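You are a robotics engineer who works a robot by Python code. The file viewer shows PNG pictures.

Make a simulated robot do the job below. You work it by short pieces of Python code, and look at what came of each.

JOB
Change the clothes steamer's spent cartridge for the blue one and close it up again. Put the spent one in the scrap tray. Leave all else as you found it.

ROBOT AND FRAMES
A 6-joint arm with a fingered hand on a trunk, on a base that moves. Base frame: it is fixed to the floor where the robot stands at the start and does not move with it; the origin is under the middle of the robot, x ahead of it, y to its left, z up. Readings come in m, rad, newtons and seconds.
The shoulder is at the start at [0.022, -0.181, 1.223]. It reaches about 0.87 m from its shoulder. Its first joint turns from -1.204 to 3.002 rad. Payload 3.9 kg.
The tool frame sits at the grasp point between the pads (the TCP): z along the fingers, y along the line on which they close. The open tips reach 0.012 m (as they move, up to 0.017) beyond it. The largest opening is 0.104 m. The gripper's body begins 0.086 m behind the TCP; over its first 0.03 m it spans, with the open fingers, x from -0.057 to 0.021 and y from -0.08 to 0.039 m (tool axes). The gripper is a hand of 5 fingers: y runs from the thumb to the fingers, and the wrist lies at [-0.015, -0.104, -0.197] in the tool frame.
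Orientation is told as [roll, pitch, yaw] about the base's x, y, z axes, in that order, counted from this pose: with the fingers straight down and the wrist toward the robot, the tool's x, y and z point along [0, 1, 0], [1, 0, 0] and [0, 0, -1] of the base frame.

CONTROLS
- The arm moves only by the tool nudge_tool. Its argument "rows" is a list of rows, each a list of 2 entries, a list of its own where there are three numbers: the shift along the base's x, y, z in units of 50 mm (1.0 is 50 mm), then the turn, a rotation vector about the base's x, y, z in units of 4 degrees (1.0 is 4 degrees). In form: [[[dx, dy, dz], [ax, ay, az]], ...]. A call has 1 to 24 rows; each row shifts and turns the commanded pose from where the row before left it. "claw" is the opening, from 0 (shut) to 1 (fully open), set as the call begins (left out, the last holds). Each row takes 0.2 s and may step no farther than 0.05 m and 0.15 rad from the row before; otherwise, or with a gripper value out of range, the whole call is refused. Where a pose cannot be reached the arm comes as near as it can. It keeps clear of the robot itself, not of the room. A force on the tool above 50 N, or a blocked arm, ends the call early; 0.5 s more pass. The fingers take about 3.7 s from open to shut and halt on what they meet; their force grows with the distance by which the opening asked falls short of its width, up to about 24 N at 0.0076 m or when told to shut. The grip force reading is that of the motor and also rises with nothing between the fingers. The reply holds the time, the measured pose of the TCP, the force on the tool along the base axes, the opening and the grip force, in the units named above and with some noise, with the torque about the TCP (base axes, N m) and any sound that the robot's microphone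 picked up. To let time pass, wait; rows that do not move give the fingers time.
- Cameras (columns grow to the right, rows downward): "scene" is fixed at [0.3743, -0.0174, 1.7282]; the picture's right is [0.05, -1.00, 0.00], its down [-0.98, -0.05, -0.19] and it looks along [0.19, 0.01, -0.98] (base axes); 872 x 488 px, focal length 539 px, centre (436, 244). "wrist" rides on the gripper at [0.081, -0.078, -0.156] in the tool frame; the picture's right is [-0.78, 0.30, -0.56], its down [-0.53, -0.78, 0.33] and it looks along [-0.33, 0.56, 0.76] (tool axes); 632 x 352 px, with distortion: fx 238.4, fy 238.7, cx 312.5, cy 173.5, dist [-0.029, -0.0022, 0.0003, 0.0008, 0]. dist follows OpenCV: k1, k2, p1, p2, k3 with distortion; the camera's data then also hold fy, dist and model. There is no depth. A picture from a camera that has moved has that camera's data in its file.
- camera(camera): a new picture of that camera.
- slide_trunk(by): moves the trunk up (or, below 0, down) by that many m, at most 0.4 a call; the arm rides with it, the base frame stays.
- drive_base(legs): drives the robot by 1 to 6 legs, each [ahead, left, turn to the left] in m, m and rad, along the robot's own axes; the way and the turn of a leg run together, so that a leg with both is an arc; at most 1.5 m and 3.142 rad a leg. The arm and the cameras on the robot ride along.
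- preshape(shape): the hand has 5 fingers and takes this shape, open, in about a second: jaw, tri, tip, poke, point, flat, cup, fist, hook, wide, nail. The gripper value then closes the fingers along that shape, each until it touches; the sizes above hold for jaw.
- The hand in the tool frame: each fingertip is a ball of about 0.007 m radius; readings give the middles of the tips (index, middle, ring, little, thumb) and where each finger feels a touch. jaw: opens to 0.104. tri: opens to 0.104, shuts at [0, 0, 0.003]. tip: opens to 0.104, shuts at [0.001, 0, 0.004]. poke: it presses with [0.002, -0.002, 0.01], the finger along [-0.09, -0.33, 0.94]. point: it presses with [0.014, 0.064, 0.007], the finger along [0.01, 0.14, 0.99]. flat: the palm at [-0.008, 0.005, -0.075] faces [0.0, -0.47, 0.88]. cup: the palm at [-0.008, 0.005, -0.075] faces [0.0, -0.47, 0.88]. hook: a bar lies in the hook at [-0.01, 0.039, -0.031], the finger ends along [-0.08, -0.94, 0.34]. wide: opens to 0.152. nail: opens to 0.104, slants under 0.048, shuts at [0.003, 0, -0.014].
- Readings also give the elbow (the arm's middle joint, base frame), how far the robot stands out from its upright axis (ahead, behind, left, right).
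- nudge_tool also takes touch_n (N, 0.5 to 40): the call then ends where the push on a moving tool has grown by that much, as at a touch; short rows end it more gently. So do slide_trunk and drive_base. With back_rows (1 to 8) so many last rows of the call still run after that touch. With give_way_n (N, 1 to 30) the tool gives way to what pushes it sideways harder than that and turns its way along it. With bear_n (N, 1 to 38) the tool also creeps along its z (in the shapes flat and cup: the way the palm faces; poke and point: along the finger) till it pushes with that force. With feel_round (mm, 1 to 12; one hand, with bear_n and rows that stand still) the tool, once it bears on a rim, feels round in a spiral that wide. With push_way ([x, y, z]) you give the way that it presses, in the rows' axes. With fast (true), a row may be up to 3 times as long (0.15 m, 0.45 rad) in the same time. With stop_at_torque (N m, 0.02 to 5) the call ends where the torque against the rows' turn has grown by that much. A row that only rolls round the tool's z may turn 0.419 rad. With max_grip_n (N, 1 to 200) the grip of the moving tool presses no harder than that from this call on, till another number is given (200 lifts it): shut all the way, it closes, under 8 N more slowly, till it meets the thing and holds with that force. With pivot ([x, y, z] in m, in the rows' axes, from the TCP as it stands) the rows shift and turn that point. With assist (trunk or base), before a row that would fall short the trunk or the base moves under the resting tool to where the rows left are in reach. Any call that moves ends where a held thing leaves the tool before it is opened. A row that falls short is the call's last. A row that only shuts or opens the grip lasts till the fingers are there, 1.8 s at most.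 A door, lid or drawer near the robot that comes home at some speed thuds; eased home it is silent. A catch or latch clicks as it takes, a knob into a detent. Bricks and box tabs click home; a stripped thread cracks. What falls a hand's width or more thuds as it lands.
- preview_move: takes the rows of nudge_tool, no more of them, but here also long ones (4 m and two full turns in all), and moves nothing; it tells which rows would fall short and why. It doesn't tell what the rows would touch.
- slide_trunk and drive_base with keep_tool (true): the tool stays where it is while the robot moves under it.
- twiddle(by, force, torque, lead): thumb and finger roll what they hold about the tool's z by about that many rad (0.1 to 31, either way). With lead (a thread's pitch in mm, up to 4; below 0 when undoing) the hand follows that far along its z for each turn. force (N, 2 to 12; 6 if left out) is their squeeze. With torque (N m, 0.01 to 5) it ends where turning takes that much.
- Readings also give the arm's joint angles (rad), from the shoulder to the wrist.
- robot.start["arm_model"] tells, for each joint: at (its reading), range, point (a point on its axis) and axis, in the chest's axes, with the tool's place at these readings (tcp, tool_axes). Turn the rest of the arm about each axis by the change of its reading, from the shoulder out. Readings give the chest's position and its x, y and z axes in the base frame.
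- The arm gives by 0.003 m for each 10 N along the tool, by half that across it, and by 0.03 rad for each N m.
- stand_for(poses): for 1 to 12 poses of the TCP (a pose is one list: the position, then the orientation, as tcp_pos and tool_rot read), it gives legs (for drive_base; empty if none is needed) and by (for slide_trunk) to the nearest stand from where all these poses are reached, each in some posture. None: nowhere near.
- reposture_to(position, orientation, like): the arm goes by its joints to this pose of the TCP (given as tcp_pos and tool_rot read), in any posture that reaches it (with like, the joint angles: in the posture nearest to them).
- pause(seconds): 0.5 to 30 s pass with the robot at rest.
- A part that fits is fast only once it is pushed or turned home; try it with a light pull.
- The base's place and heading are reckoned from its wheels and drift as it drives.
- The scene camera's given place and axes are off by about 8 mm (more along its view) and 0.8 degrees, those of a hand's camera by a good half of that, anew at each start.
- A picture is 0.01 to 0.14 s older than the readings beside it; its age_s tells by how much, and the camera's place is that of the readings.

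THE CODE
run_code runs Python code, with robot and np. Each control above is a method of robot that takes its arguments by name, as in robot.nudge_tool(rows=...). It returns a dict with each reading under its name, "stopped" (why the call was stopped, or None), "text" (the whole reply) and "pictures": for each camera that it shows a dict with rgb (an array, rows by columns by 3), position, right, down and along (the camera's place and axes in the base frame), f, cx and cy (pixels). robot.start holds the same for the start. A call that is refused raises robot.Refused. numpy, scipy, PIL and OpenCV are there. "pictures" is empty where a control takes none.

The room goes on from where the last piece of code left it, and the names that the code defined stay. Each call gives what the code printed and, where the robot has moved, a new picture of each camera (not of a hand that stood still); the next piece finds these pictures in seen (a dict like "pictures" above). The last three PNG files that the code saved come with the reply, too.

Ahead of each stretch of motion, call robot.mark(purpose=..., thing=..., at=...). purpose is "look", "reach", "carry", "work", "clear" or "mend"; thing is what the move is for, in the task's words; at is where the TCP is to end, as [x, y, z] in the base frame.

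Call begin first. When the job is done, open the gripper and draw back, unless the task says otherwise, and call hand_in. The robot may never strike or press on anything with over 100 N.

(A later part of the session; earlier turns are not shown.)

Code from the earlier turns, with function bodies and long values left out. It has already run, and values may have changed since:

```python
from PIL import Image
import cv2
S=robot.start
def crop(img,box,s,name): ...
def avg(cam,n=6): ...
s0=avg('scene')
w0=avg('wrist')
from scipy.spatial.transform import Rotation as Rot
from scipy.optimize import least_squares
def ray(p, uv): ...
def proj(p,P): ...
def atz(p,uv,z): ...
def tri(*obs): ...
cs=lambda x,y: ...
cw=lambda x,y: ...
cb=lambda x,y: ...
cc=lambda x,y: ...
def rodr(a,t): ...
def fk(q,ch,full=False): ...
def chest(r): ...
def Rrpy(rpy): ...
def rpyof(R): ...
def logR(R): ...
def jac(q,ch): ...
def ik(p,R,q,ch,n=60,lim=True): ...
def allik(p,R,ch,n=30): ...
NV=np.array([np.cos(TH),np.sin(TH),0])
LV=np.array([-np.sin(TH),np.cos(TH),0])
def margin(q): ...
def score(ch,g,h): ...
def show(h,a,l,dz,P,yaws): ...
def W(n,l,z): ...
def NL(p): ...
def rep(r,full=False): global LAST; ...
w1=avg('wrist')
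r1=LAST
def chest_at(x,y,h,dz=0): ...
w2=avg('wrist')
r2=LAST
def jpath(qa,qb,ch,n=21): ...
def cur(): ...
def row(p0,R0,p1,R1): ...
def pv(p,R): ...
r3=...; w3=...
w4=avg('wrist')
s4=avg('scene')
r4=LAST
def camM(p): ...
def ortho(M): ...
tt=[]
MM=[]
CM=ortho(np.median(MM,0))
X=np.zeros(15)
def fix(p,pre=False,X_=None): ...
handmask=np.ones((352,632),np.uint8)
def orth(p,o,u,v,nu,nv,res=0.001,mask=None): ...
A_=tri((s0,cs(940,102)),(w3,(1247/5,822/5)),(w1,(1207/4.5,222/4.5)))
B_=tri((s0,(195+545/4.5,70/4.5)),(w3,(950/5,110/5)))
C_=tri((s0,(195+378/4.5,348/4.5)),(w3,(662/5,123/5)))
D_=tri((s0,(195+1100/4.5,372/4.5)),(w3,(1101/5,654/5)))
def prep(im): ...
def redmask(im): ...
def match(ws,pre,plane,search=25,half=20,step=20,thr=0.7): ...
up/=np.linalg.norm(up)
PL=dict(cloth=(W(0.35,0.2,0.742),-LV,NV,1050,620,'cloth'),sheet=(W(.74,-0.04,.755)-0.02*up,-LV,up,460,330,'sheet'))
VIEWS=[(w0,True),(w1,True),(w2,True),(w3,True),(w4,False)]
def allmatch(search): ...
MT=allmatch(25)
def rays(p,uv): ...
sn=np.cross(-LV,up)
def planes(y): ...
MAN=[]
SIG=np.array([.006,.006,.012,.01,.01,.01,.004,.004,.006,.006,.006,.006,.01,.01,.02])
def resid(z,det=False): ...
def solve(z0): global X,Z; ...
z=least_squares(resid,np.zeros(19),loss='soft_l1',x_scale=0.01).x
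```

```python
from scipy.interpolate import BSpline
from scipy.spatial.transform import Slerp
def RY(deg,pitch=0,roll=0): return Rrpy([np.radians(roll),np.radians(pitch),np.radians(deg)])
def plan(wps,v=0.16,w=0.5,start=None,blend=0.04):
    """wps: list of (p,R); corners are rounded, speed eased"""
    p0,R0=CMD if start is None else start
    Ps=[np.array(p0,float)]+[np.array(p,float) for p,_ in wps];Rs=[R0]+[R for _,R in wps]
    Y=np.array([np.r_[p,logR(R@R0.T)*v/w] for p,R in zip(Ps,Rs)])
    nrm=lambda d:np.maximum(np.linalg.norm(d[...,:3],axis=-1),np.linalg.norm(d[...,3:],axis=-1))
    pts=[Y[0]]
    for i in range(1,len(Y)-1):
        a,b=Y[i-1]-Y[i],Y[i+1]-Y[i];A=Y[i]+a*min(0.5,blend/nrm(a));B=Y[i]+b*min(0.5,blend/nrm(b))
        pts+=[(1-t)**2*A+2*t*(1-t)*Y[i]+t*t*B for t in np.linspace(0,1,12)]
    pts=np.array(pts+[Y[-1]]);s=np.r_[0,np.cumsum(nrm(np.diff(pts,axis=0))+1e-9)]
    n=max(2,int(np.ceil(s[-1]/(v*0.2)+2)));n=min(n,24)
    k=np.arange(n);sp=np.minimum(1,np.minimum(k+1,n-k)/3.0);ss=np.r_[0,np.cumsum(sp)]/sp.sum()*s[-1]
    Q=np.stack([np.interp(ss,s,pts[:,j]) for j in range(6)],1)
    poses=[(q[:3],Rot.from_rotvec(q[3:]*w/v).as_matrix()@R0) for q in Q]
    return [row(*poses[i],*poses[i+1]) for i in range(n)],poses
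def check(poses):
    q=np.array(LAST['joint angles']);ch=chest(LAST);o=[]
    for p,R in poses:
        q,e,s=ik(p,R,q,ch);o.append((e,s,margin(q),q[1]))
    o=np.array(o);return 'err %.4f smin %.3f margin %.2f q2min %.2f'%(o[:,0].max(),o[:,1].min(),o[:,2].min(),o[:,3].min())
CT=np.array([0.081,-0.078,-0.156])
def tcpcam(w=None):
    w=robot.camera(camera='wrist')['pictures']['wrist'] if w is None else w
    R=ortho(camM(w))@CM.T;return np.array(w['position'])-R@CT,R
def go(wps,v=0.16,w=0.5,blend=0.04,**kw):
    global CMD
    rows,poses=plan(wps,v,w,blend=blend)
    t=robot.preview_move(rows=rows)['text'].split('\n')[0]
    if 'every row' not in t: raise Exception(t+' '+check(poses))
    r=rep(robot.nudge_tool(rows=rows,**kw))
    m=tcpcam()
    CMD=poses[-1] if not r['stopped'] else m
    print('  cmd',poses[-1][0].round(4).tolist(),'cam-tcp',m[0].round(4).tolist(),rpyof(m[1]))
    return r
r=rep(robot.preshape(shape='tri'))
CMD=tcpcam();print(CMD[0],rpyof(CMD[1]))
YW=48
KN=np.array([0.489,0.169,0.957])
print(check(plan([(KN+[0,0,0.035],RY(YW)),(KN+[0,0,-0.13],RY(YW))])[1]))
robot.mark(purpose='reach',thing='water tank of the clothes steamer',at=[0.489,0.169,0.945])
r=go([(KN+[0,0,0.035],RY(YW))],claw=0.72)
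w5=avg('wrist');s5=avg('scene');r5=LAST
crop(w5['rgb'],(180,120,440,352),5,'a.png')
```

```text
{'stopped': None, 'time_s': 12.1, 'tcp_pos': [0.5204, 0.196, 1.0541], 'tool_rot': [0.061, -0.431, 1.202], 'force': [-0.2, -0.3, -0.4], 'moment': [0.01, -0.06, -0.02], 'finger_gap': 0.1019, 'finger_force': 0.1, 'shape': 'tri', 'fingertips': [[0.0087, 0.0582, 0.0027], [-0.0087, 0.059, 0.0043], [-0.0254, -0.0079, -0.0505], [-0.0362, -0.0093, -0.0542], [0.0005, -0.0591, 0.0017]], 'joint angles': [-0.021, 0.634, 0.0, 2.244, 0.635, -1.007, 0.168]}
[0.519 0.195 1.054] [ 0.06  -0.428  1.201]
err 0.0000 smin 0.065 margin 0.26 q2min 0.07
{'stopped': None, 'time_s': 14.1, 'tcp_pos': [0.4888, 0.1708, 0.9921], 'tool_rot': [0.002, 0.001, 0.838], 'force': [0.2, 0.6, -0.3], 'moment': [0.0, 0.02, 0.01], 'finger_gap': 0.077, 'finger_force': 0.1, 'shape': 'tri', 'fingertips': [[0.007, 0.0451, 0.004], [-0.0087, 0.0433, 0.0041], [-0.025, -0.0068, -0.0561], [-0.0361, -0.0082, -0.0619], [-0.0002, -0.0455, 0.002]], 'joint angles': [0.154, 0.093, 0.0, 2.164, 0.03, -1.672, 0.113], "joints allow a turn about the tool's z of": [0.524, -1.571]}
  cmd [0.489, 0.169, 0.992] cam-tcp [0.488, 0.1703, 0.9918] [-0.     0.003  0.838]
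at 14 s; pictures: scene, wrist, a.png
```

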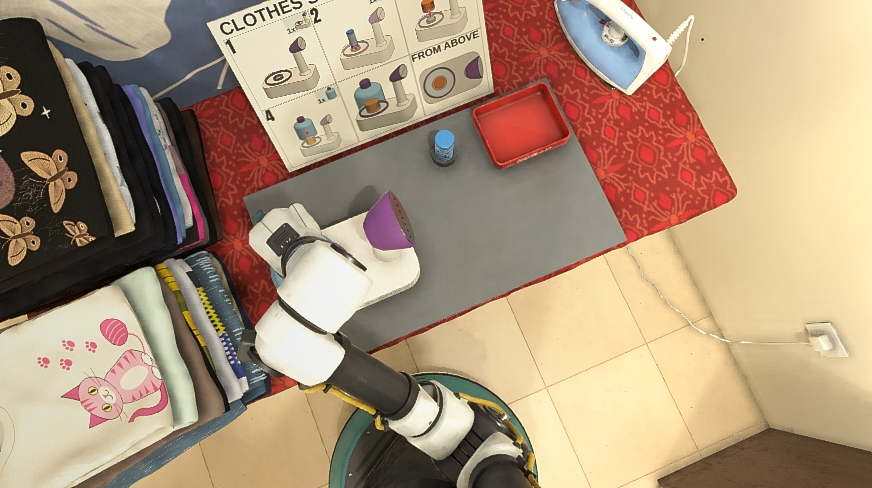

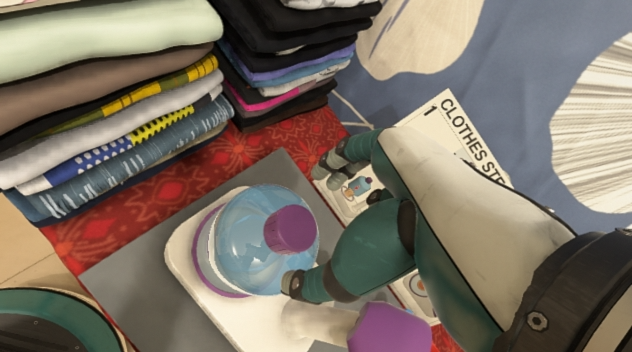

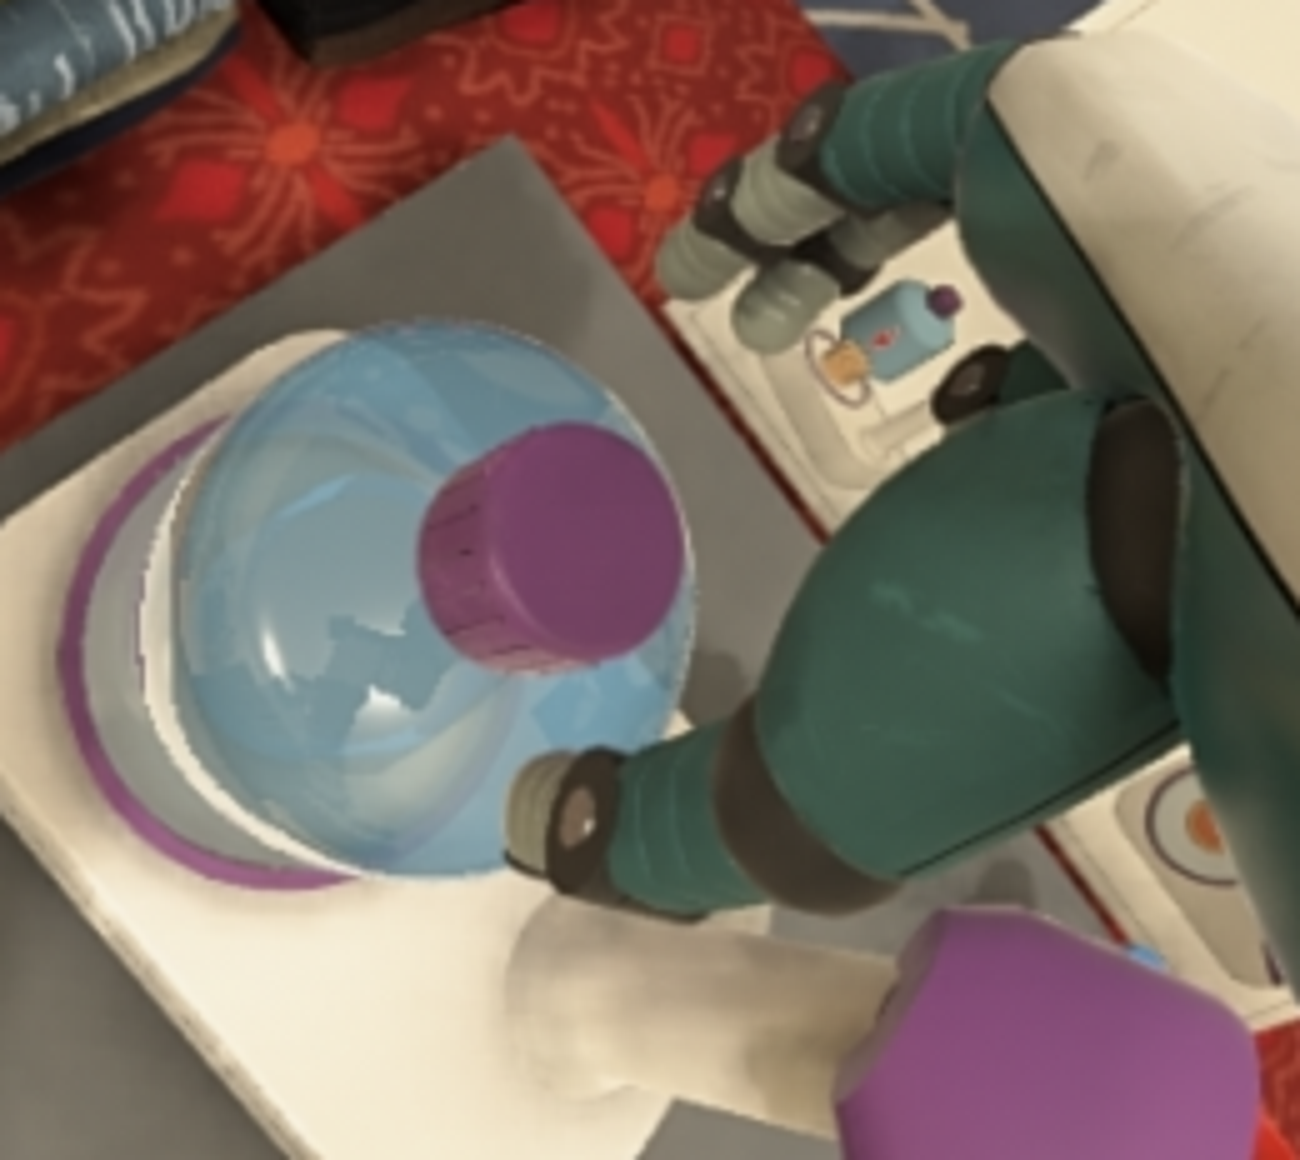

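```python
def circ(c,r,n=60,R=np.eye(3)):
    a=np.linspace(0,2*np.pi,n);return np.array(c)+r*(np.cos(a)[:,None]*R[:,0]+np.sin(a)[:,None]*R[:,1])
def overlay(p,box,s,name,curves=(),tips=None,pre=False,gain=1.0):
    q=fix(p,pre);im=Image.fromarray(np.clip(p['rgb']*gain,0,255).astype(np.uint8)).crop(box);im=np.array(im.resize((int(im.width*s),int(im.height*s)),Image.BICUBIC))
    for C in curves:
        for u in (proj(q,C)-box[:2])*s: cv2.circle(im,(int(round(u[0])),int(round(u[1]))),1,(0,255,0),-1)
    if tips is not None:
        t,R=tcpcam(p)
        for f in tips:
            P=t+R@np.array(f);d=P-q['position'];d/=np.linalg.norm(d);a=np.cross(d,[0,0.3,1]);a/=np.linalg.norm(a)
            for u in (proj(q,circ(P,0.007,24,np.stack([a,np.cross(d,a),d],1)))-box[:2])*s: cv2.circle(im,(int(u[0]),int(u[1])),1,(255,255,0),-1)
    Image.fromarray(im).save(name)
VIEWS.append((w5,False))
MAN[0][1].append((5,(180+586/5,120+541/5)));MAN[4][1].append((5,(180+512/5,120+133/5)))
MT=allmatch(10)
_res=resid
def solve(z0):
    global X,Z
    def f(z):
        e=resid(z);d=e[:-15];d=np.sign(d)*np.sqrt(4*np.log1p(d*d/4));return np.r_[d,e[-15:]]
    sol=least_squares(f,z0,x_scale=0.01);Z=sol.x;X=Z[:15];resid(Z,True)
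    print(Z*1000);print(np.sqrt(np.diag(np.linalg.inv(sol.jac.T@sol.jac)))*1000)
solve(Z)
KN=tri((fix(s0),MAN[0][0]),*[(fix(*VIEWS[k]),uv) for k,uv in MAN[0][1]])[0];print(KN.round(4).tolist())
overlay(w5,(180,120,440,352),5,'a.png',[circ(KN,0.019),circ(KN-[0,0,0.028],0.019),circ([KN[0],KN[1],0.815],0.062)],r5['fingertips'])
overlay(s0,(250,170,450,340),6,'b.png',[circ(KN,0.019),circ(KN-[0,0,0.028],0.019),circ([KN[0],KN[1],0.815],0.062)])
```

```text
0 cloth 62 [-1.286 -1.413] [0.685 0.713]
1 cloth 62 [-0.624 -1.267] [0.806 1.104]
2 cloth 127 [-0.506 -0.91 ] [0.514 0.648]
2 sheet 17 [-2.079  7.668] [0.291 0.936]
3 cloth 57 [-0.711 -1.68 ] [0.983 1.42 ]
3 sheet 54 [-3.018  7.677] [0.602 1.313]
4 cloth 39 [ 0.738 -0.181] [0.394 0.217]
4 sheet 11 [3.718 6.54 ] [0.416 0.805]
5 cloth 47 [ 1.566 -0.726] [0.326 0.392]
0 cloth 62 [0.149 0.003] [0.16  0.041]
1 cloth 62 [0.01  0.139] [0.033 0.139]
2 cloth 127 [-0.08  -0.006] [0.085 0.031]
2 sheet 17 [-0.074  0.131] [0.075 0.14 ]
3 cloth 57 [ 0.114 -0.197] [0.122 0.197]
3 sheet 54 [ 0.019 -0.059] [0.05  0.109]
4 cloth 39 [0.054 0.015] [0.069 0.072]
4 sheet 11 [-0.047  0.188] [0.083 0.188]
5 cloth 47 [-0.163 -0.073] [0.173 0.085]
[0.489 0.167 0.966] [ 0.512 -0.067  0.966] [-0.081  0.282  0.43   0.504 -0.03  -0.36 ]
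[0.553 0.021 0.972] [ 0.505 -0.227  0.972] [ 0.071 -0.099 -0.187 -0.03 ]
[ 0.727 -0.04   0.837] [ 0.634 -0.358  0.837] [-0.31   0.23   0.305 -0.041  0.067  0.121]
[ 0.568 -0.376  0.755] [ 0.343 -0.589  0.755] [-0.502 -0.499 -0.844  0.555  1.225 -0.06 ]
[0.64  0.331 0.757] [0.72  0.014 0.757] [ 0.054 -0.066 -0.057 -0.117  0.007  0.068]
[ 11.05    1.436   1.583  -4.484   8.377  35.278   0.413   0.983   6.093   4.881  -1.402  12.138   0.108  -3.88  -22.446   4.388  18.182  43.098 -29.968]
[0.984 2.351 1.25  1.677 0.922 1.386 1.529 0.47  0.291 1.054 1.285 0.638 0.911 1.43  1.182 1.476 1.171 4.084 4.043]
[0.4889, 0.1673, 0.9659]
at 14 s; pictures: a.png, b.png
```

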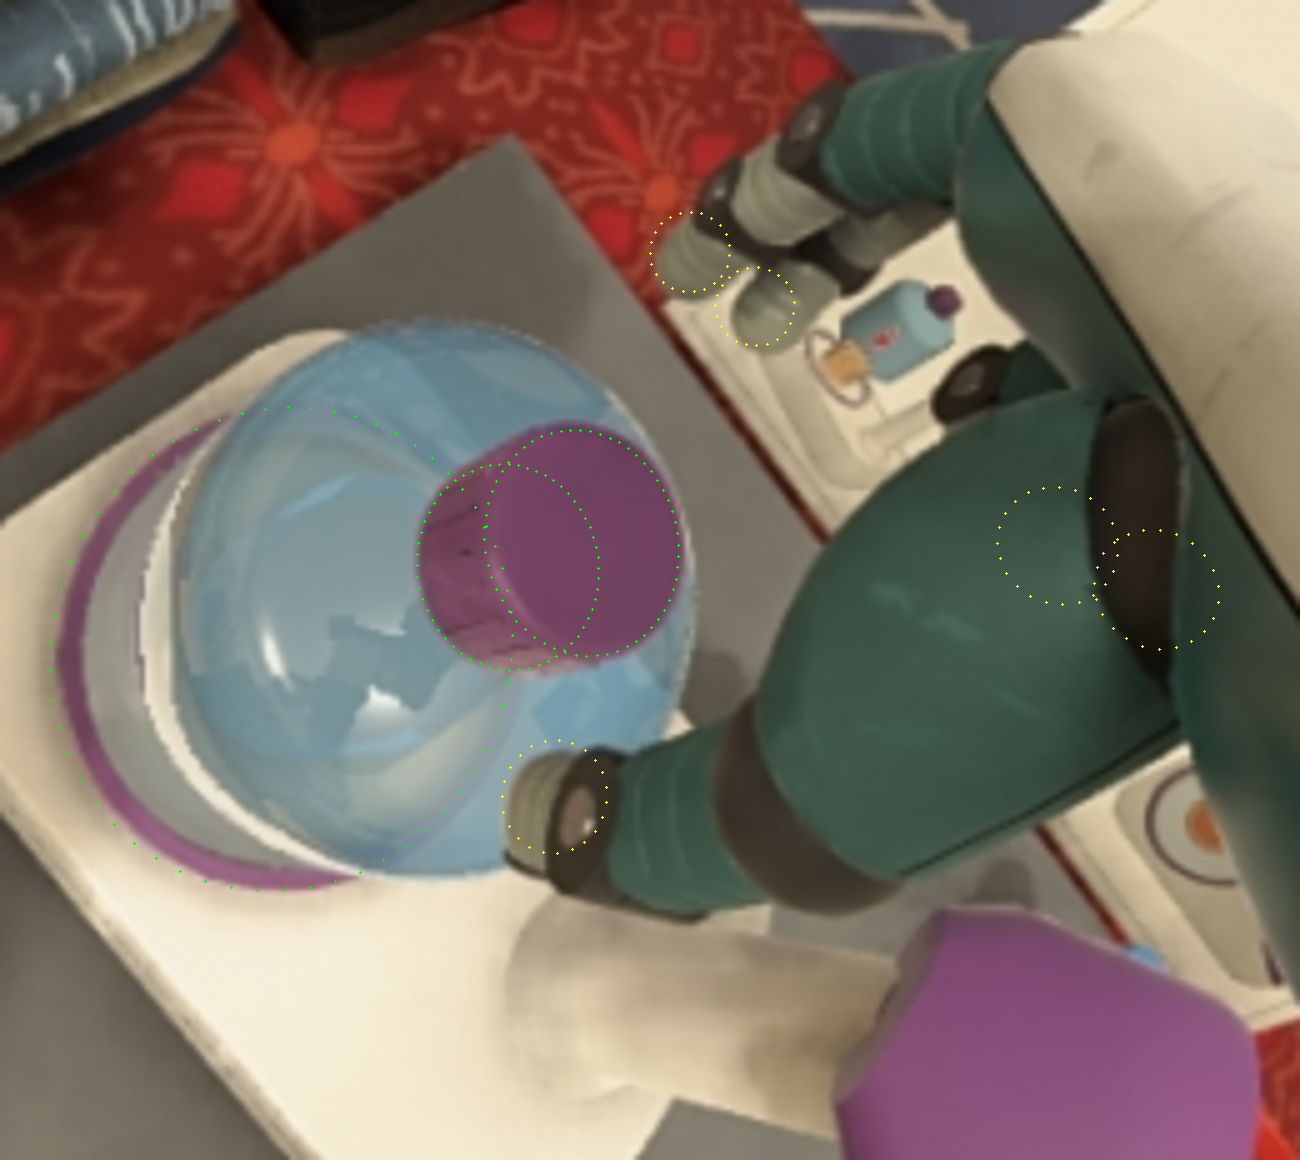

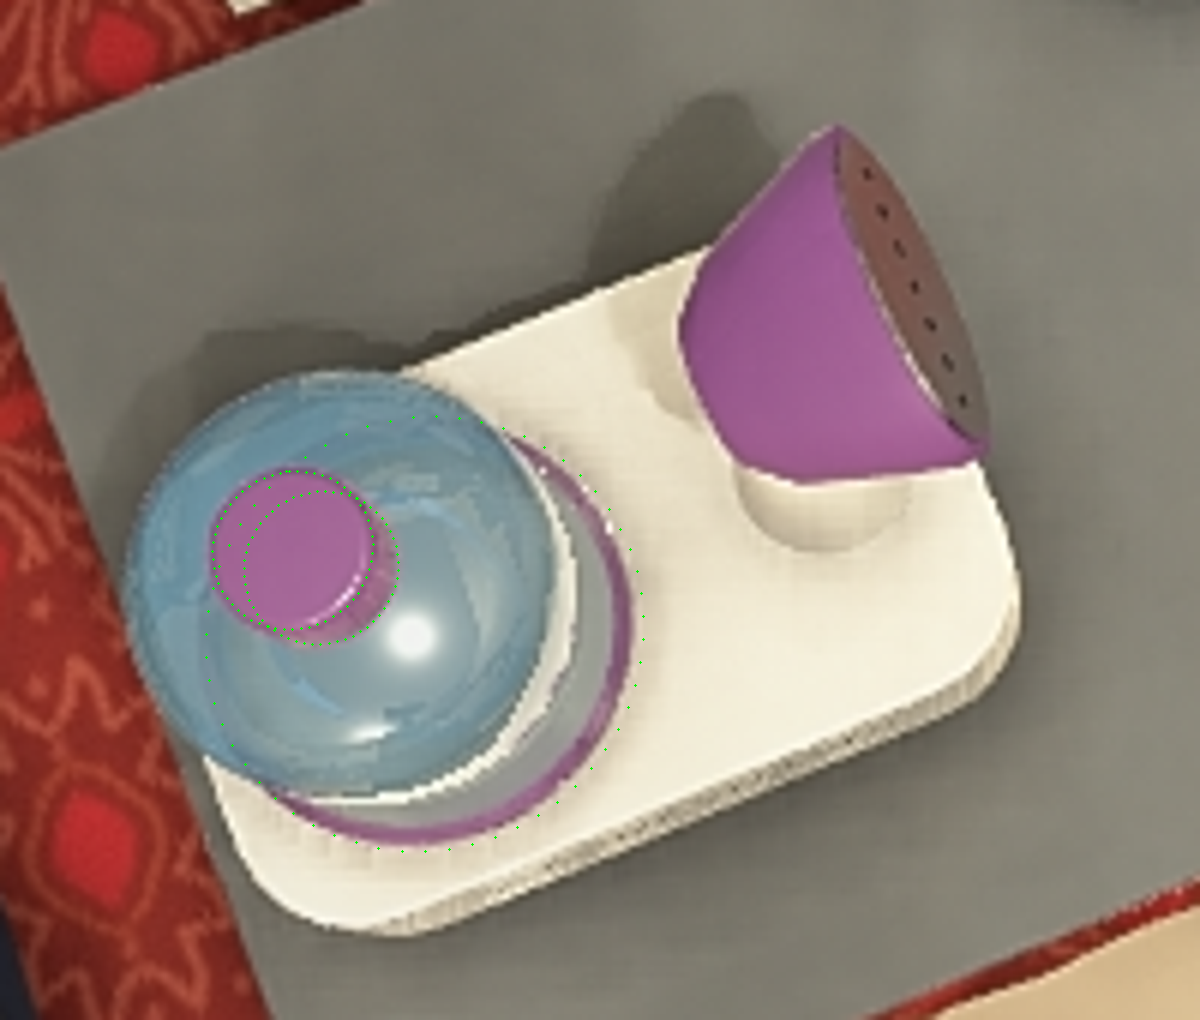

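```python
TIPS=[(r5['fingertips'][0],(180+694/5,120+261/5)),(r5['fingertips'][1],(180+770/5,120+313/5)),(r5['fingertips'][4],(180+558/5,120+808/5)),(S['fingertips'][0],(250+382/5,120+205/5))]
def resid(z,det=False):
    e=_res(z,det);q=fix(w5,False,z[:15]);t,R=tcpcam(w5)
    f=np.concatenate([proj(q,t+R@np.array(a))[0]-uv for a,uv in TIPS])
    if det:print('tips',f)
    return np.r_[f/0.5,e]
solve(Z)
KN=tri((fix(s0),MAN[0][0]),*[(fix(*VIEWS[k]),uv) for k,uv in MAN[0][1]])[0];print(KN.round(4).tolist())
ZT=0.742+Z[15]+0.005
sf=fix(s0)
mat={n:atz(sf,cs(*c),ZT) for n,c in dict(NR=(1364,577),NL=(350,1012),FL=(138,440),FR=(1108,57)).items()}
d=mat['NL']-mat['NR']+mat['FL']-mat['FR'];TH=np.arctan2(-d[0],d[1]);print(np.degrees(TH),ZT)
NV=np.array([np.cos(TH),np.sin(TH),0]);LV=np.array([-np.sin(TH),np.cos(TH),0])
print({k:NL(v) for k,v in mat.items()},NL(KN))
print('steamer',[NL(atz(sf,cb(*c),0.814)) for c in[(1010,560),(225,810),(690,795),(560,305)]])
print('head',[NL(atz(sf,cb(*c),0.968)) for c in[(680,330),(740,460),(838,125),(985,450)]])
o,nn=planes(Z[15:])['sheet']
for uv in(cs(287,358),cs(940,102),(207,22)):
    a,d=ray(sf,uv);print('sheet',NL(a+d*((o-a)@nn)/(d@nn)))
print('stack',NL(atz(sf,(222,240),ZT)),NL(atz(sf,(205,150),ZT)),NL(atz(sf,(271,385),ZT)),NL(atz(sf,(218,255),ZT)))
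print('cat',NL(tri((sf,(114,331)),(fix(w4),(150,93)))[0]))
print('tray',[NL(atz(sf,cs(*c),0.785)) for c in[(955,333),(1184,240),(878,163),(1100,74)]])
overlay(w5,(150,120,410,352),5,'a.png',[circ(KN,0.019),circ([KN[0],KN[1],0.82],0.0605),circ([KN[0],KN[1],0.82],0.054),circ([KN[0],KN[1],0.905],0.054)],r5['fingertips'])
```

```text
0 cloth 62 [0.214 0.011] [0.219 0.043]
1 cloth 62 [0.08  0.127] [0.086 0.127]
2 cloth 127 [-0.123 -0.001] [0.124 0.027]
2 sheet 17 [-0.217  0.118] [0.217 0.127]
3 cloth 57 [ 0.106 -0.183] [0.106 0.189]
3 sheet 54 [ 0.061 -0.043] [0.07  0.099]
4 cloth 39 [0.078 0.013] [0.09  0.064]
4 sheet 11 [-0.075  0.193] [0.075 0.193]
5 cloth 47 [-0.156 -0.052] [0.168 0.072]
[0.488 0.168 0.966] [ 0.512 -0.065  0.966] [-0.173  0.225  0.487  0.454 -0.124 -0.138]
[0.553 0.022 0.973] [ 0.505 -0.225  0.973] [ 0.015 -0.021 -0.041 -0.007]
[ 0.727 -0.039  0.837] [ 0.634 -0.357  0.837] [-0.381  0.282  0.348 -0.022  0.102  0.111]
[ 0.569 -0.375  0.754] [ 0.344 -0.588  0.754] [-0.622 -0.518 -0.784  0.571  1.246 -0.02 ]
[0.639 0.333 0.757] [0.721 0.015 0.757] [ 0.05  -0.069 -0.053 -0.127  0.003  0.081]
tips [ 0.087 -0.483 -2.108  0.044  0.374 -0.621 -2.437 -0.711]
[ 10.595   2.4     1.496  -3.723   7.591  34.241  -0.214  -0.025   6.262   5.579  -2.039  11.213  -0.461  -3.008 -23.566   4.022  17.997  41.436 -30.786]
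[0.969 1.75  1.167 1.594 0.874 1.348 0.346 0.292 0.278 1.037 1.219 0.581 0.507 1.303 1.057 0.906 1.17  4.043 4.03 ]
[0.4884, 0.1685, 0.966]
23.63942450416825 0.751021644432951
{'NR': array([ 0.369, -0.574,  0.751]), 'NL': array([0.368, 0.05 , 0.751]), 'FL': array([0.721, 0.05 , 0.751]), 'FR': array([ 0.72 , -0.575,  0.751])} [ 0.515 -0.041  0.966]
steamer [array([ 0.469, -0.202,  0.814]), array([0.49 , 0.028, 0.814]), array([ 0.443, -0.094,  0.814]), array([ 0.589, -0.111,  0.814])]
head [array([ 0.528, -0.146,  0.968]), array([ 0.493, -0.148,  0.968]), array([ 0.561, -0.2  ,  0.968]), array([ 0.473, -0.202,  0.968])]
sheet [ 0.729 -0.049  0.764]
sheet [ 0.728 -0.465  0.763]
sheet [ 0.881 -0.05   1.022]
stack [0.66  0.113 0.751] [0.838 0.086 0.751] [0.38  0.117 0.751] [0.636 0.128 0.751]
cat [0.52  0.224 0.975]
tray [array([ 0.586, -0.408,  0.785]), array([ 0.586, -0.553,  0.785]), array([ 0.698, -0.409,  0.785]), array([ 0.699, -0.552,  0.785])]
at 14 s; pictures: a.png
```

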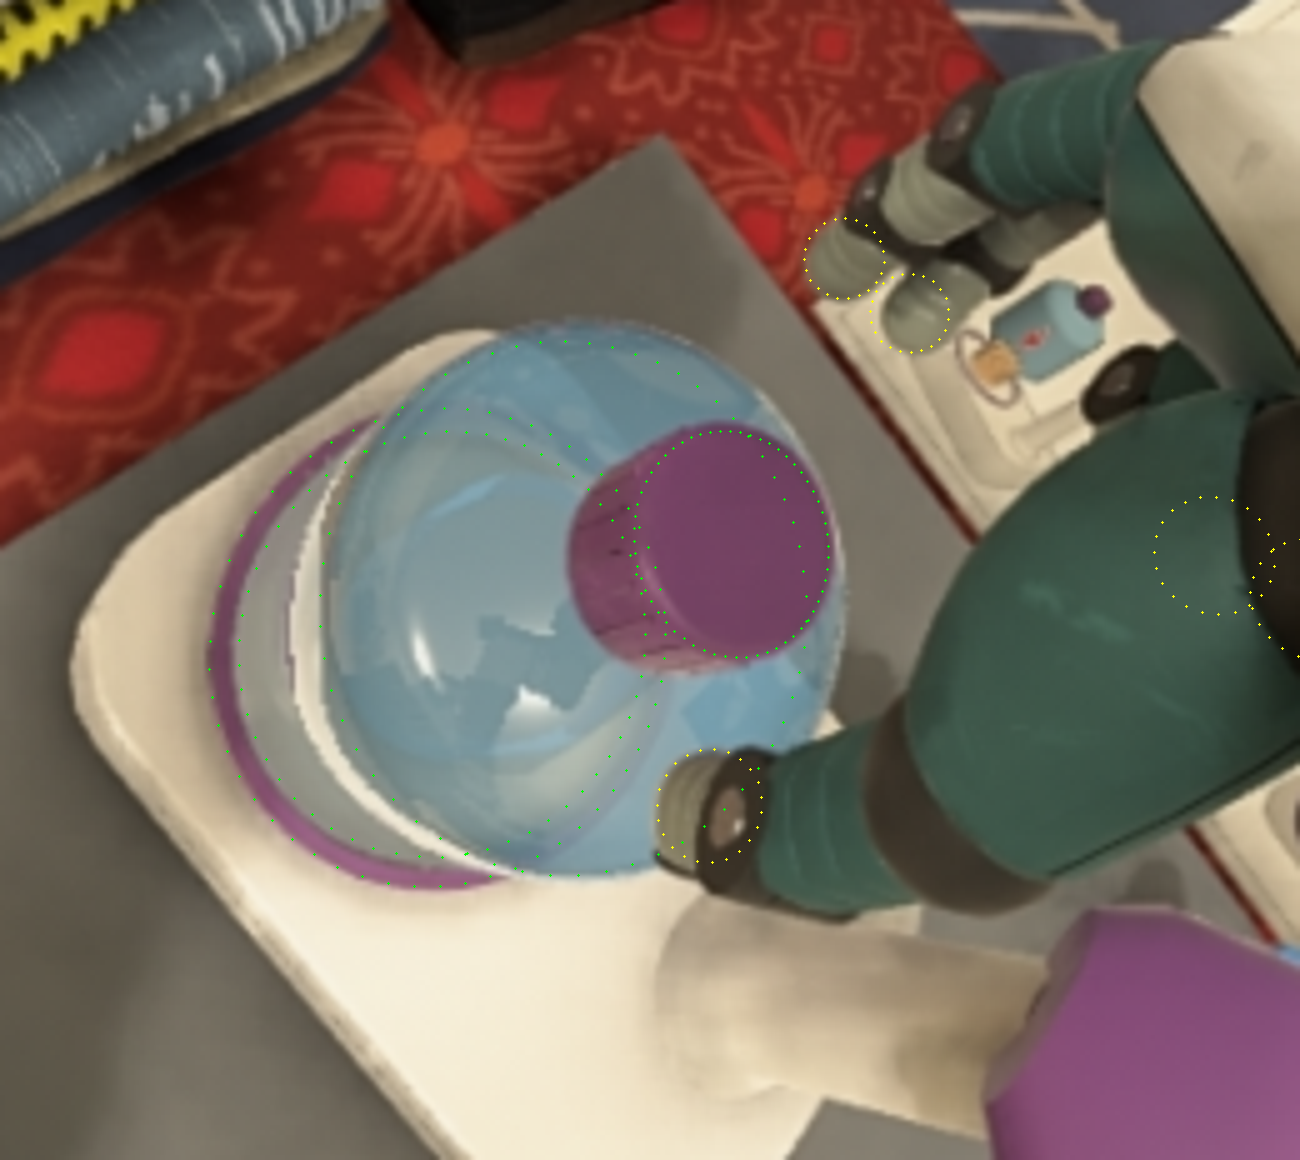

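```python
CMD=tcpcam()
G1=np.array([KN[0],KN[1],0.951])
r=go([(G1,RY(YW))],v=0.08,claw=0.56)
def grip(c,n=1,**kw):
    r=rep(robot.nudge_tool(rows=[[[0,0,0],[0,0,0]]]*n,claw=c,**kw));m=tcpcam();print('  cam-tcp',m[0].round(4).tolist(),rpyof(m[1]));return r
if not r['stopped'] and np.linalg.norm(r['force'])<4: r=grip(0)
w6=avg('wrist',2)
overlay(w6,(150,120,410,352),4,'a.png',[circ(KN,0.019),circ([KN[0],KN[1],0.82],0.0605)],LAST['fingertips'])
```

```text
{'stopped': None, 'time_s': 15.5, 'tcp_pos': [0.489, 0.1689, 0.9515], 'tool_rot': [0.002, 0.001, 0.838], 'force': [0.4, -0.9, -0.8], 'moment': [0.02, -0.02, 0.0], 'finger_gap': 0.0574, 'finger_force': 0.1, 'shape': 'tri', 'fingertips': [[0.0094, 0.0364, 0.003], [-0.0093, 0.0356, 0.0043], [-0.0255, -0.0067, -0.0553], [-0.0365, -0.0085, -0.0621], [-0.0005, -0.0372, 0.0028]], 'joint angles': [0.079, 0.094, 0.0, 2.1, 0.03, -1.531, 0.115], "joints allow a turn about the tool's z of": [0.349, -1.745]}
  cmd [0.4884, 0.1685, 0.951] cam-tcp [0.4895, 0.1673, 0.9494] [-0.001  0.002  0.838]
{'stopped': None, 'time_s': 18.6, 'tcp_pos': [0.4904, 0.169, 0.9559], 'tool_rot': [0.0, -0.008, 0.839], 'force': [2.2, 1.3, 4.7], 'mean force': [1.54, 1.51, 3.12], 'moment': [0.08, -0.11, 0.02], 'finger_gap': 0.0278, 'finger_force': 23.9, 'shape': 'tri', 'fingertips': [[0.0085, 0.0206, 0.0031], [-0.0095, 0.0184, 0.004], [-0.0251, -0.0071, -0.0605], [-0.0362, -0.007, -0.0677], [0.0, -0.027, 0.0032]], 'touch': [[0.0065, 0.0177, 0.0044], [-0.0054, 0.0153, 0.0082], None, None, [-0.0002, -0.022, 0.0029]], 'joint angles': [0.079, 0.094, 0.0, 2.105, 0.028, -1.527, 0.115], "joints allow a turn about the tool's z of": [0.349, -1.745]}
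  cam-tcp [0.4899, 0.1699, 0.9533] [-0.001 -0.011  0.839]
at 19 s; pictures: scene, wrist, a.png
```

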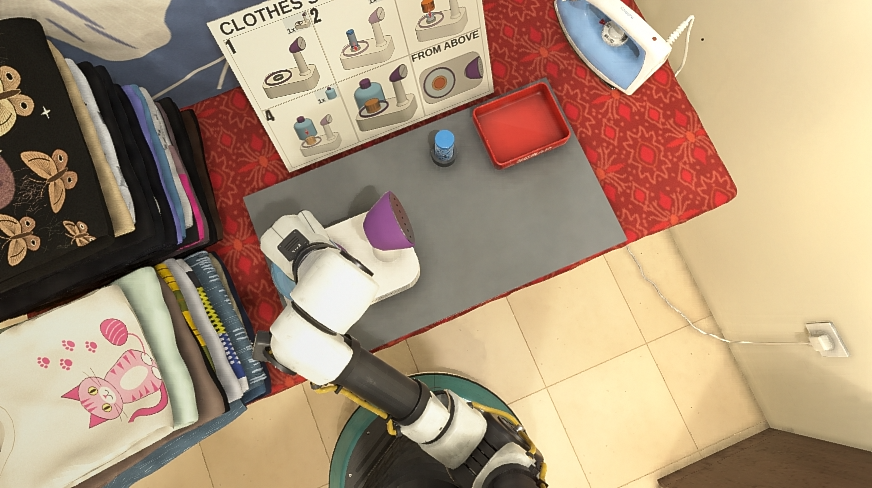

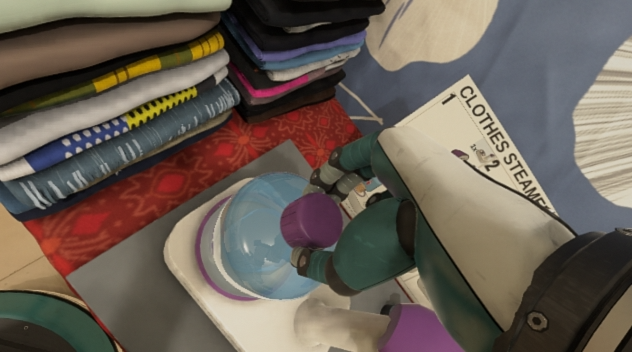

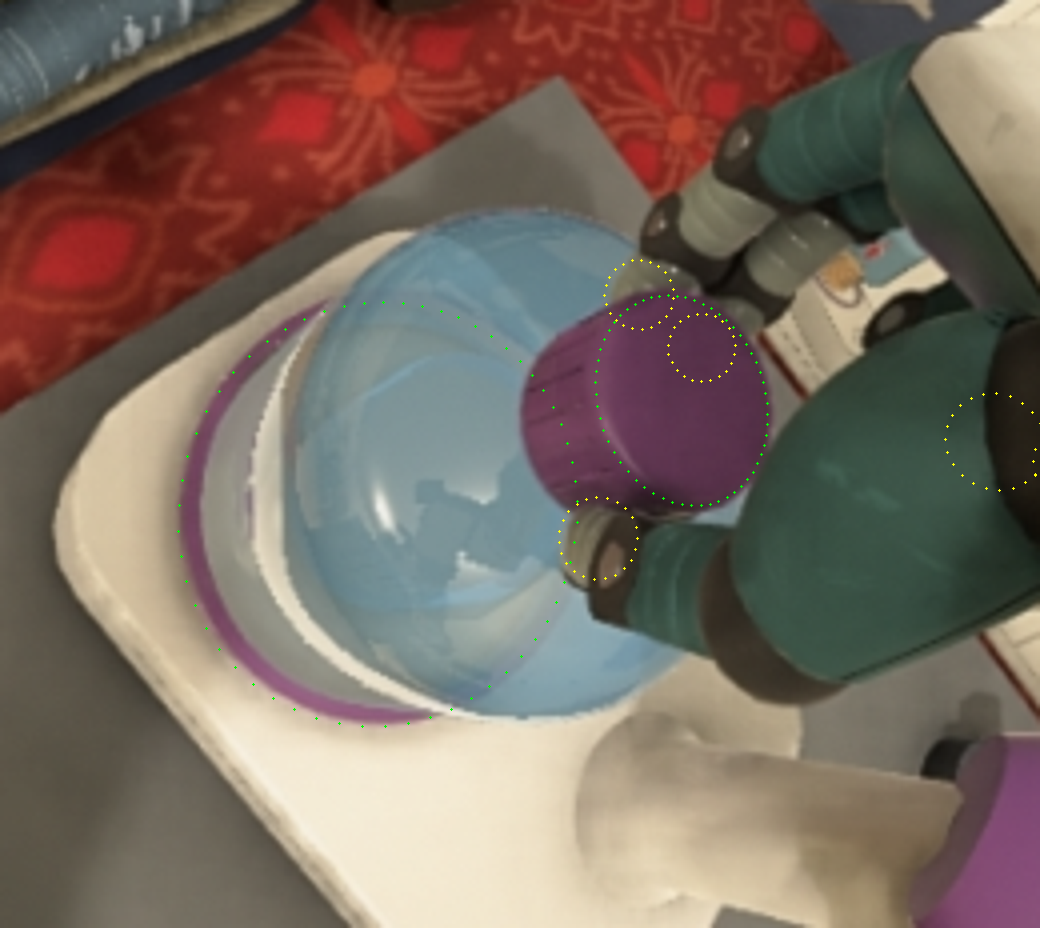

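```python
G1m=tcpcam()
TANKSPOT=W(0.659,-0.020,0.885)
robot.mark(purpose='carry',thing='water tank, to the free mat behind the steamer',at=[float(x) for x in TANKSPOT])
CMD=(np.array([0.4895,0.168,0.950]),RY(YW))
r=go([(CMD[0]+[0,0,0.07],RY(YW))],v=0.06,touch_n=14)
w7=avg('wrist',2);s7=avg('scene',2)
overlay(w7,(150,120,410,352),4,'a.png',[circ([KN[0],KN[1],0.82],0.0605)],LAST['fingertips'])
```

```text
{'stopped': None, 'time_s': 21.9, 'tcp_pos': [0.4889, 0.1676, 1.0228], 'tool_rot': [0.003, 0.0, 0.837], 'force': [-0.2, 0.3, -2.5], 'moment': [-0.01, 0.0, -0.01], 'finger_gap': 0.0259, 'finger_force': 24.1, 'shape': 'tri', 'fingertips': [[0.0089, 0.0199, 0.0042], [-0.0078, 0.0176, 0.0042], [-0.0249, -0.0041, -0.0647], [-0.0369, -0.0058, -0.0703], [0.0, -0.027, 0.0032]], 'touch': [[0.0063, 0.0161, 0.0041], [-0.0046, 0.014, 0.0049], None, None, [-0.0001, -0.0228, 0.0033]], 'joint angles': [0.211, 0.11, 0.0, 2.211, 0.051, -1.775, 0.122], "joints allow a turn about the tool's z of": [0.524, -1.571]}
  cmd [0.4895, 0.168, 1.02] cam-tcp [0.4904, 0.1669, 1.0213] [-0.001 -0.001  0.839]
at 22 s; pictures: scene, wrist, a.png
```

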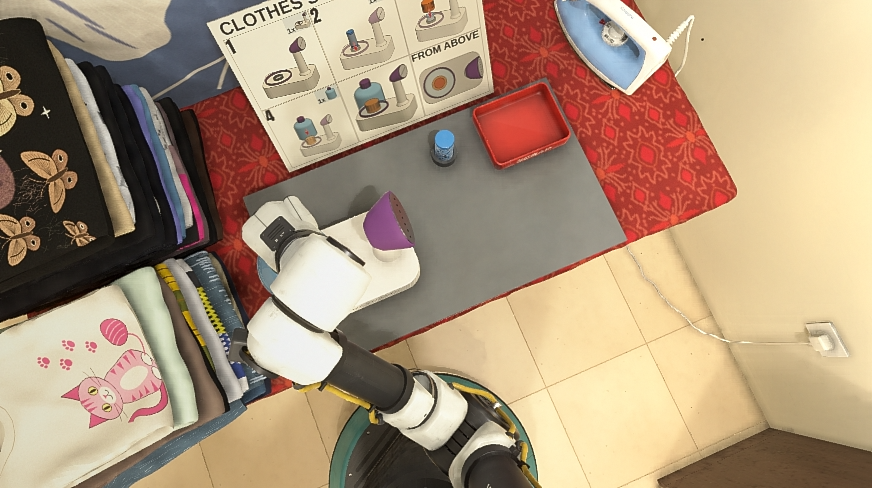

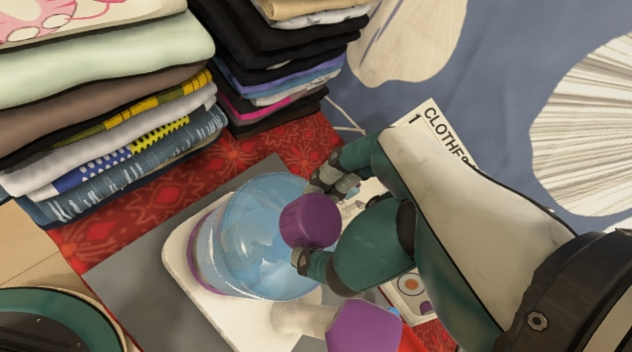

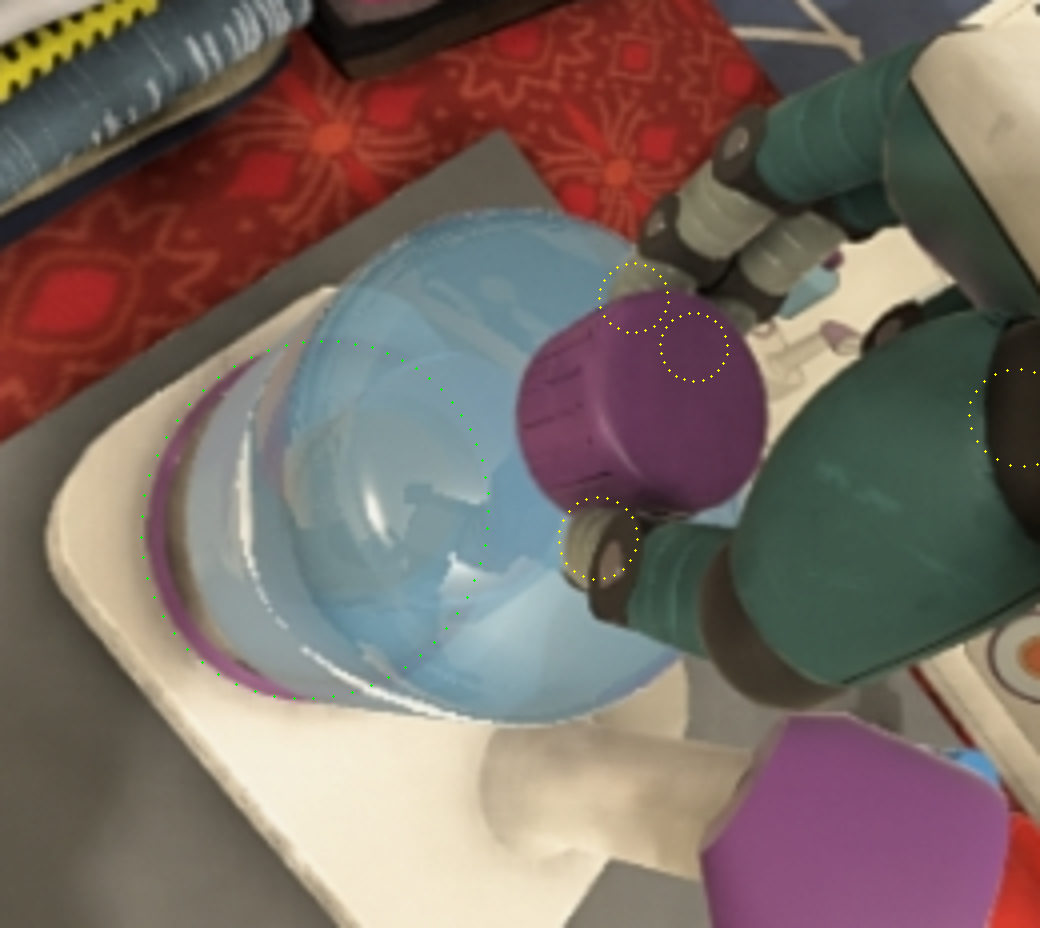

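```python
TS=TANKSPOT+RY(YW)@np.array([0,0.002,0])
r=go([([TS[0],TS[1],1.02],RY(YW)),([TS[0],TS[1],0.905],RY(YW))],v=0.13,blend=0.035)
if not r['stopped'] and abs(r['force'][2]+2.5)<2:
    r=go([([TS[0],TS[1],0.875],RY(YW))],v=0.015,touch_n=3)
w8=avg('wrist',2);s8=avg('scene',2)
```

```text
{'stopped': None, 'time_s': 25.5, 'tcp_pos': [0.6122, 0.2479, 0.908], 'tool_rot': [0.003, 0.0, 0.837], 'force': [-0.8, -0.2, -1.4], 'moment': [0.02, 0.0, -0.02], 'finger_gap': 0.0259, 'finger_force': 23.8, 'shape': 'tri', 'fingertips': [[0.0091, 0.0203, 0.0038], [-0.0092, 0.0178, 0.0049], [-0.0249, -0.0041, -0.0647], [-0.0369, -0.0058, -0.0703], [0.0, -0.027, 0.0032]], 'touch': [[0.0074, 0.017, 0.0042], [-0.006, 0.0146, 0.0062], None, None, [0.0, -0.0222, 0.0031]], 'joint angles': [0.431, 0.173, 0.0, 1.45, 0.126, -1.234, 0.061], "joints allow a turn about the tool's z of": [1.92, -1.396]}
  cmd [0.6131, 0.2474, 0.905] cam-tcp [0.6111, 0.2461, 0.9079] [-0.002  0.002  0.839]
{'stopped': "stopped in row 8: the force on the tool changed by as much as was asked; the commanded pose now lies on the row's line, as far along as the tool got", 'time_s': 27.6, 'tcp_pos': [0.6134, 0.2487, 0.894], 'tool_rot': [0.002, 0.0, 0.837], 'force': [0.3, -0.5, -1.8], 'moment': [0.04, -0.05, 0.0], 'finger_gap': 0.0253, 'finger_force': 24.2, 'shape': 'tri', 'fingertips': [[0.0093, 0.02, 0.0045], [-0.0076, 0.0175, 0.0053], [-0.0249, -0.0041, -0.0647], [-0.0369, -0.0058, -0.0703], [-0.0008, -0.0267, 0.0025]], 'touch': [[0.0076, 0.0159, 0.0043], [-0.0055, 0.0149, 0.007], None, None, [0.0, -0.0226, 0.0034]], 'joint angles': [0.428, 0.171, 0.0, 1.41, 0.124, -1.19, 0.056], "joints allow a turn about the tool's z of": [1.745, -1.396], 'stopped in row 8': "the force on the tool changed by as much as was asked; the commanded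 pose now lies on the row's line, as far along as the tool got"}
  cmd [0.6131, 0.2474, 0.875] cam-tcp [0.6143, 0.2472, 0.8946] [-0.     0.001  0.838]
at 28 s; pictures: scene, wrist
```

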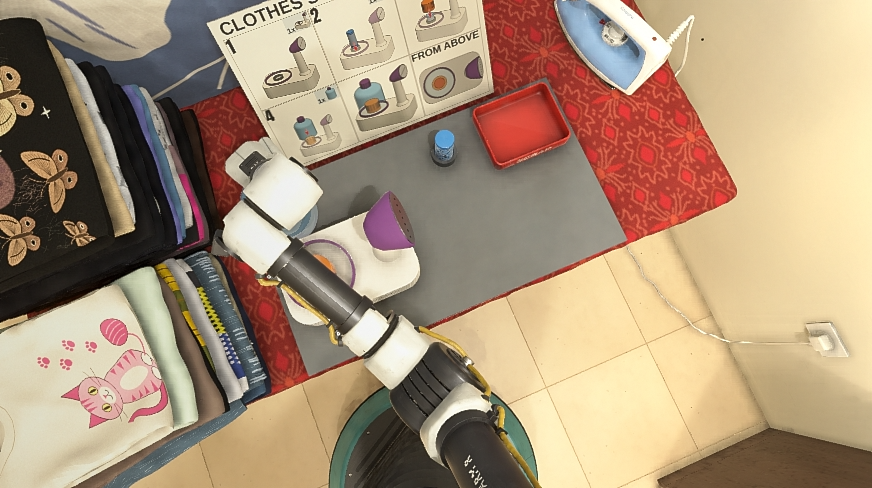

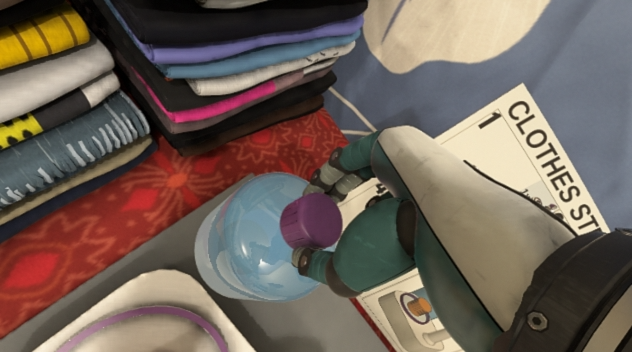

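```python
ZR=[[0,0,0],[0,0,0]]
r=rep(robot.nudge_tool(rows=[[[0,0,-0.025],[0,0,0]]]))
TANKDOWN=np.array([0.6135,0.2477,0.893])
robot.mark(purpose='clear',thing='water tank',at=[0.6135,0.2477,0.94])
r=grip(0.62)
CMD=(TANKDOWN.copy(),RY(YW))
w9=avg('wrist',2)
WELL=np.array([KN[0],KN[1],0.815])
if r['finger_gap']>0.055:
    robot.mark(purpose='reach',thing='orange cap over the cartridge',at=[float(KN[0]),float(KN[1]),0.84])
    r=go([(TANKDOWN+[0,0,0.05],RY(YW)),(WELL+[0.015,0.01,0.125],RY(YW)),(WELL+[0,0,0.085],RY(YW))],v=0.14,blend=0.025,claw=0.72)
w10=avg('wrist',3);s10=avg('scene',2);r10=LAST
overlay(w10,(180,120,400,320),5,'a.png',[circ([KN[0],KN[1],0.82],0.0605),circ(WELL,0.025),circ(WELL+[0,0,0.04],0.025)],LAST['fingertips'])
```

```text
{'stopped': None, 'time_s': 28.1, 'tcp_pos': [0.6122, 0.2465, 0.8941], 'tool_rot': [0.0, 0.0, 0.84], 'force': [-0.3, -0.3, 0.1], 'moment': [-0.01, -0.02, -0.02], 'finger_gap': 0.0253, 'finger_force': 24.2, 'shape': 'tri', 'fingertips': [[0.0093, 0.02, 0.0045], [-0.0076, 0.0175, 0.0053], [-0.0249, -0.0041, -0.0647], [-0.0369, -0.0058, -0.0703], [-0.0008, -0.0267, 0.0025]], 'touch': [[0.0078, 0.0158, 0.004], [-0.0055, 0.0152, 0.0064], None, None, [-0.0005, -0.0217, 0.004]], 'joint angles': [0.424, 0.171, 0.0, 1.414, 0.126, -1.19, 0.056], "joints allow a turn about the tool's z of": [1.92, -1.396]}
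{'stopped': None, 'time_s': 29.6, 'tcp_pos': [0.6134, 0.2468, 0.8935], 'tool_rot': [0.002, 0.001, 0.836], 'force': [0.2, 0.0, 0.1], 'mean force': [-0.04, -0.04, -0.21], 'moment': [0.03, 0.04, -0.05], 'finger_gap': 0.0638, 'finger_force': 0.1, 'shape': 'tri', 'fingertips': [[0.0089, 0.0386, 0.0043], [-0.0093, 0.0401, 0.0042], [-0.0246, -0.0068, -0.058], [-0.0364, -0.0089, -0.0613], [0.0, -0.0413, 0.0036]], 'joint angles': [0.426, 0.171, 0.0, 1.408, 0.126, -1.189, 0.056], "joints allow a turn about the tool's z of": [1.92, -1.396]}
  cam-tcp [0.6132, 0.2462, 0.8927] [-0.001  0.002  0.836]
{'stopped': None, 'time_s': 32.6, 'tcp_pos': [0.4865, 0.1679, 0.9009], 'tool_rot': [0.002, 0.001, 0.836], 'force': [-0.3, 0.4, 0.7], 'moment': [-0.02, -0.02, -0.03], 'finger_gap': 0.073, 'finger_force': 0.0, 'shape': 'tri', 'fingertips': [[0.0085, 0.044, 0.0043], [-0.0089, 0.0435, 0.0038], [-0.0248, -0.0066, -0.0563], [-0.0364, -0.0089, -0.0613], [0.0002, -0.0452, 0.0027]], 'joint angles': [0.01, 0.073, 0.0, 1.995, 0.009, -1.358, 0.106], "joints allow a turn about the tool's z of": [0.175, -1.745]}
  cmd [0.4884, 0.1685, 0.9] cam-tcp [0.486, 0.1682, 0.8983] [0.001 0.001 0.839]
at 33 s; pictures: scene, wrist, a.png
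```

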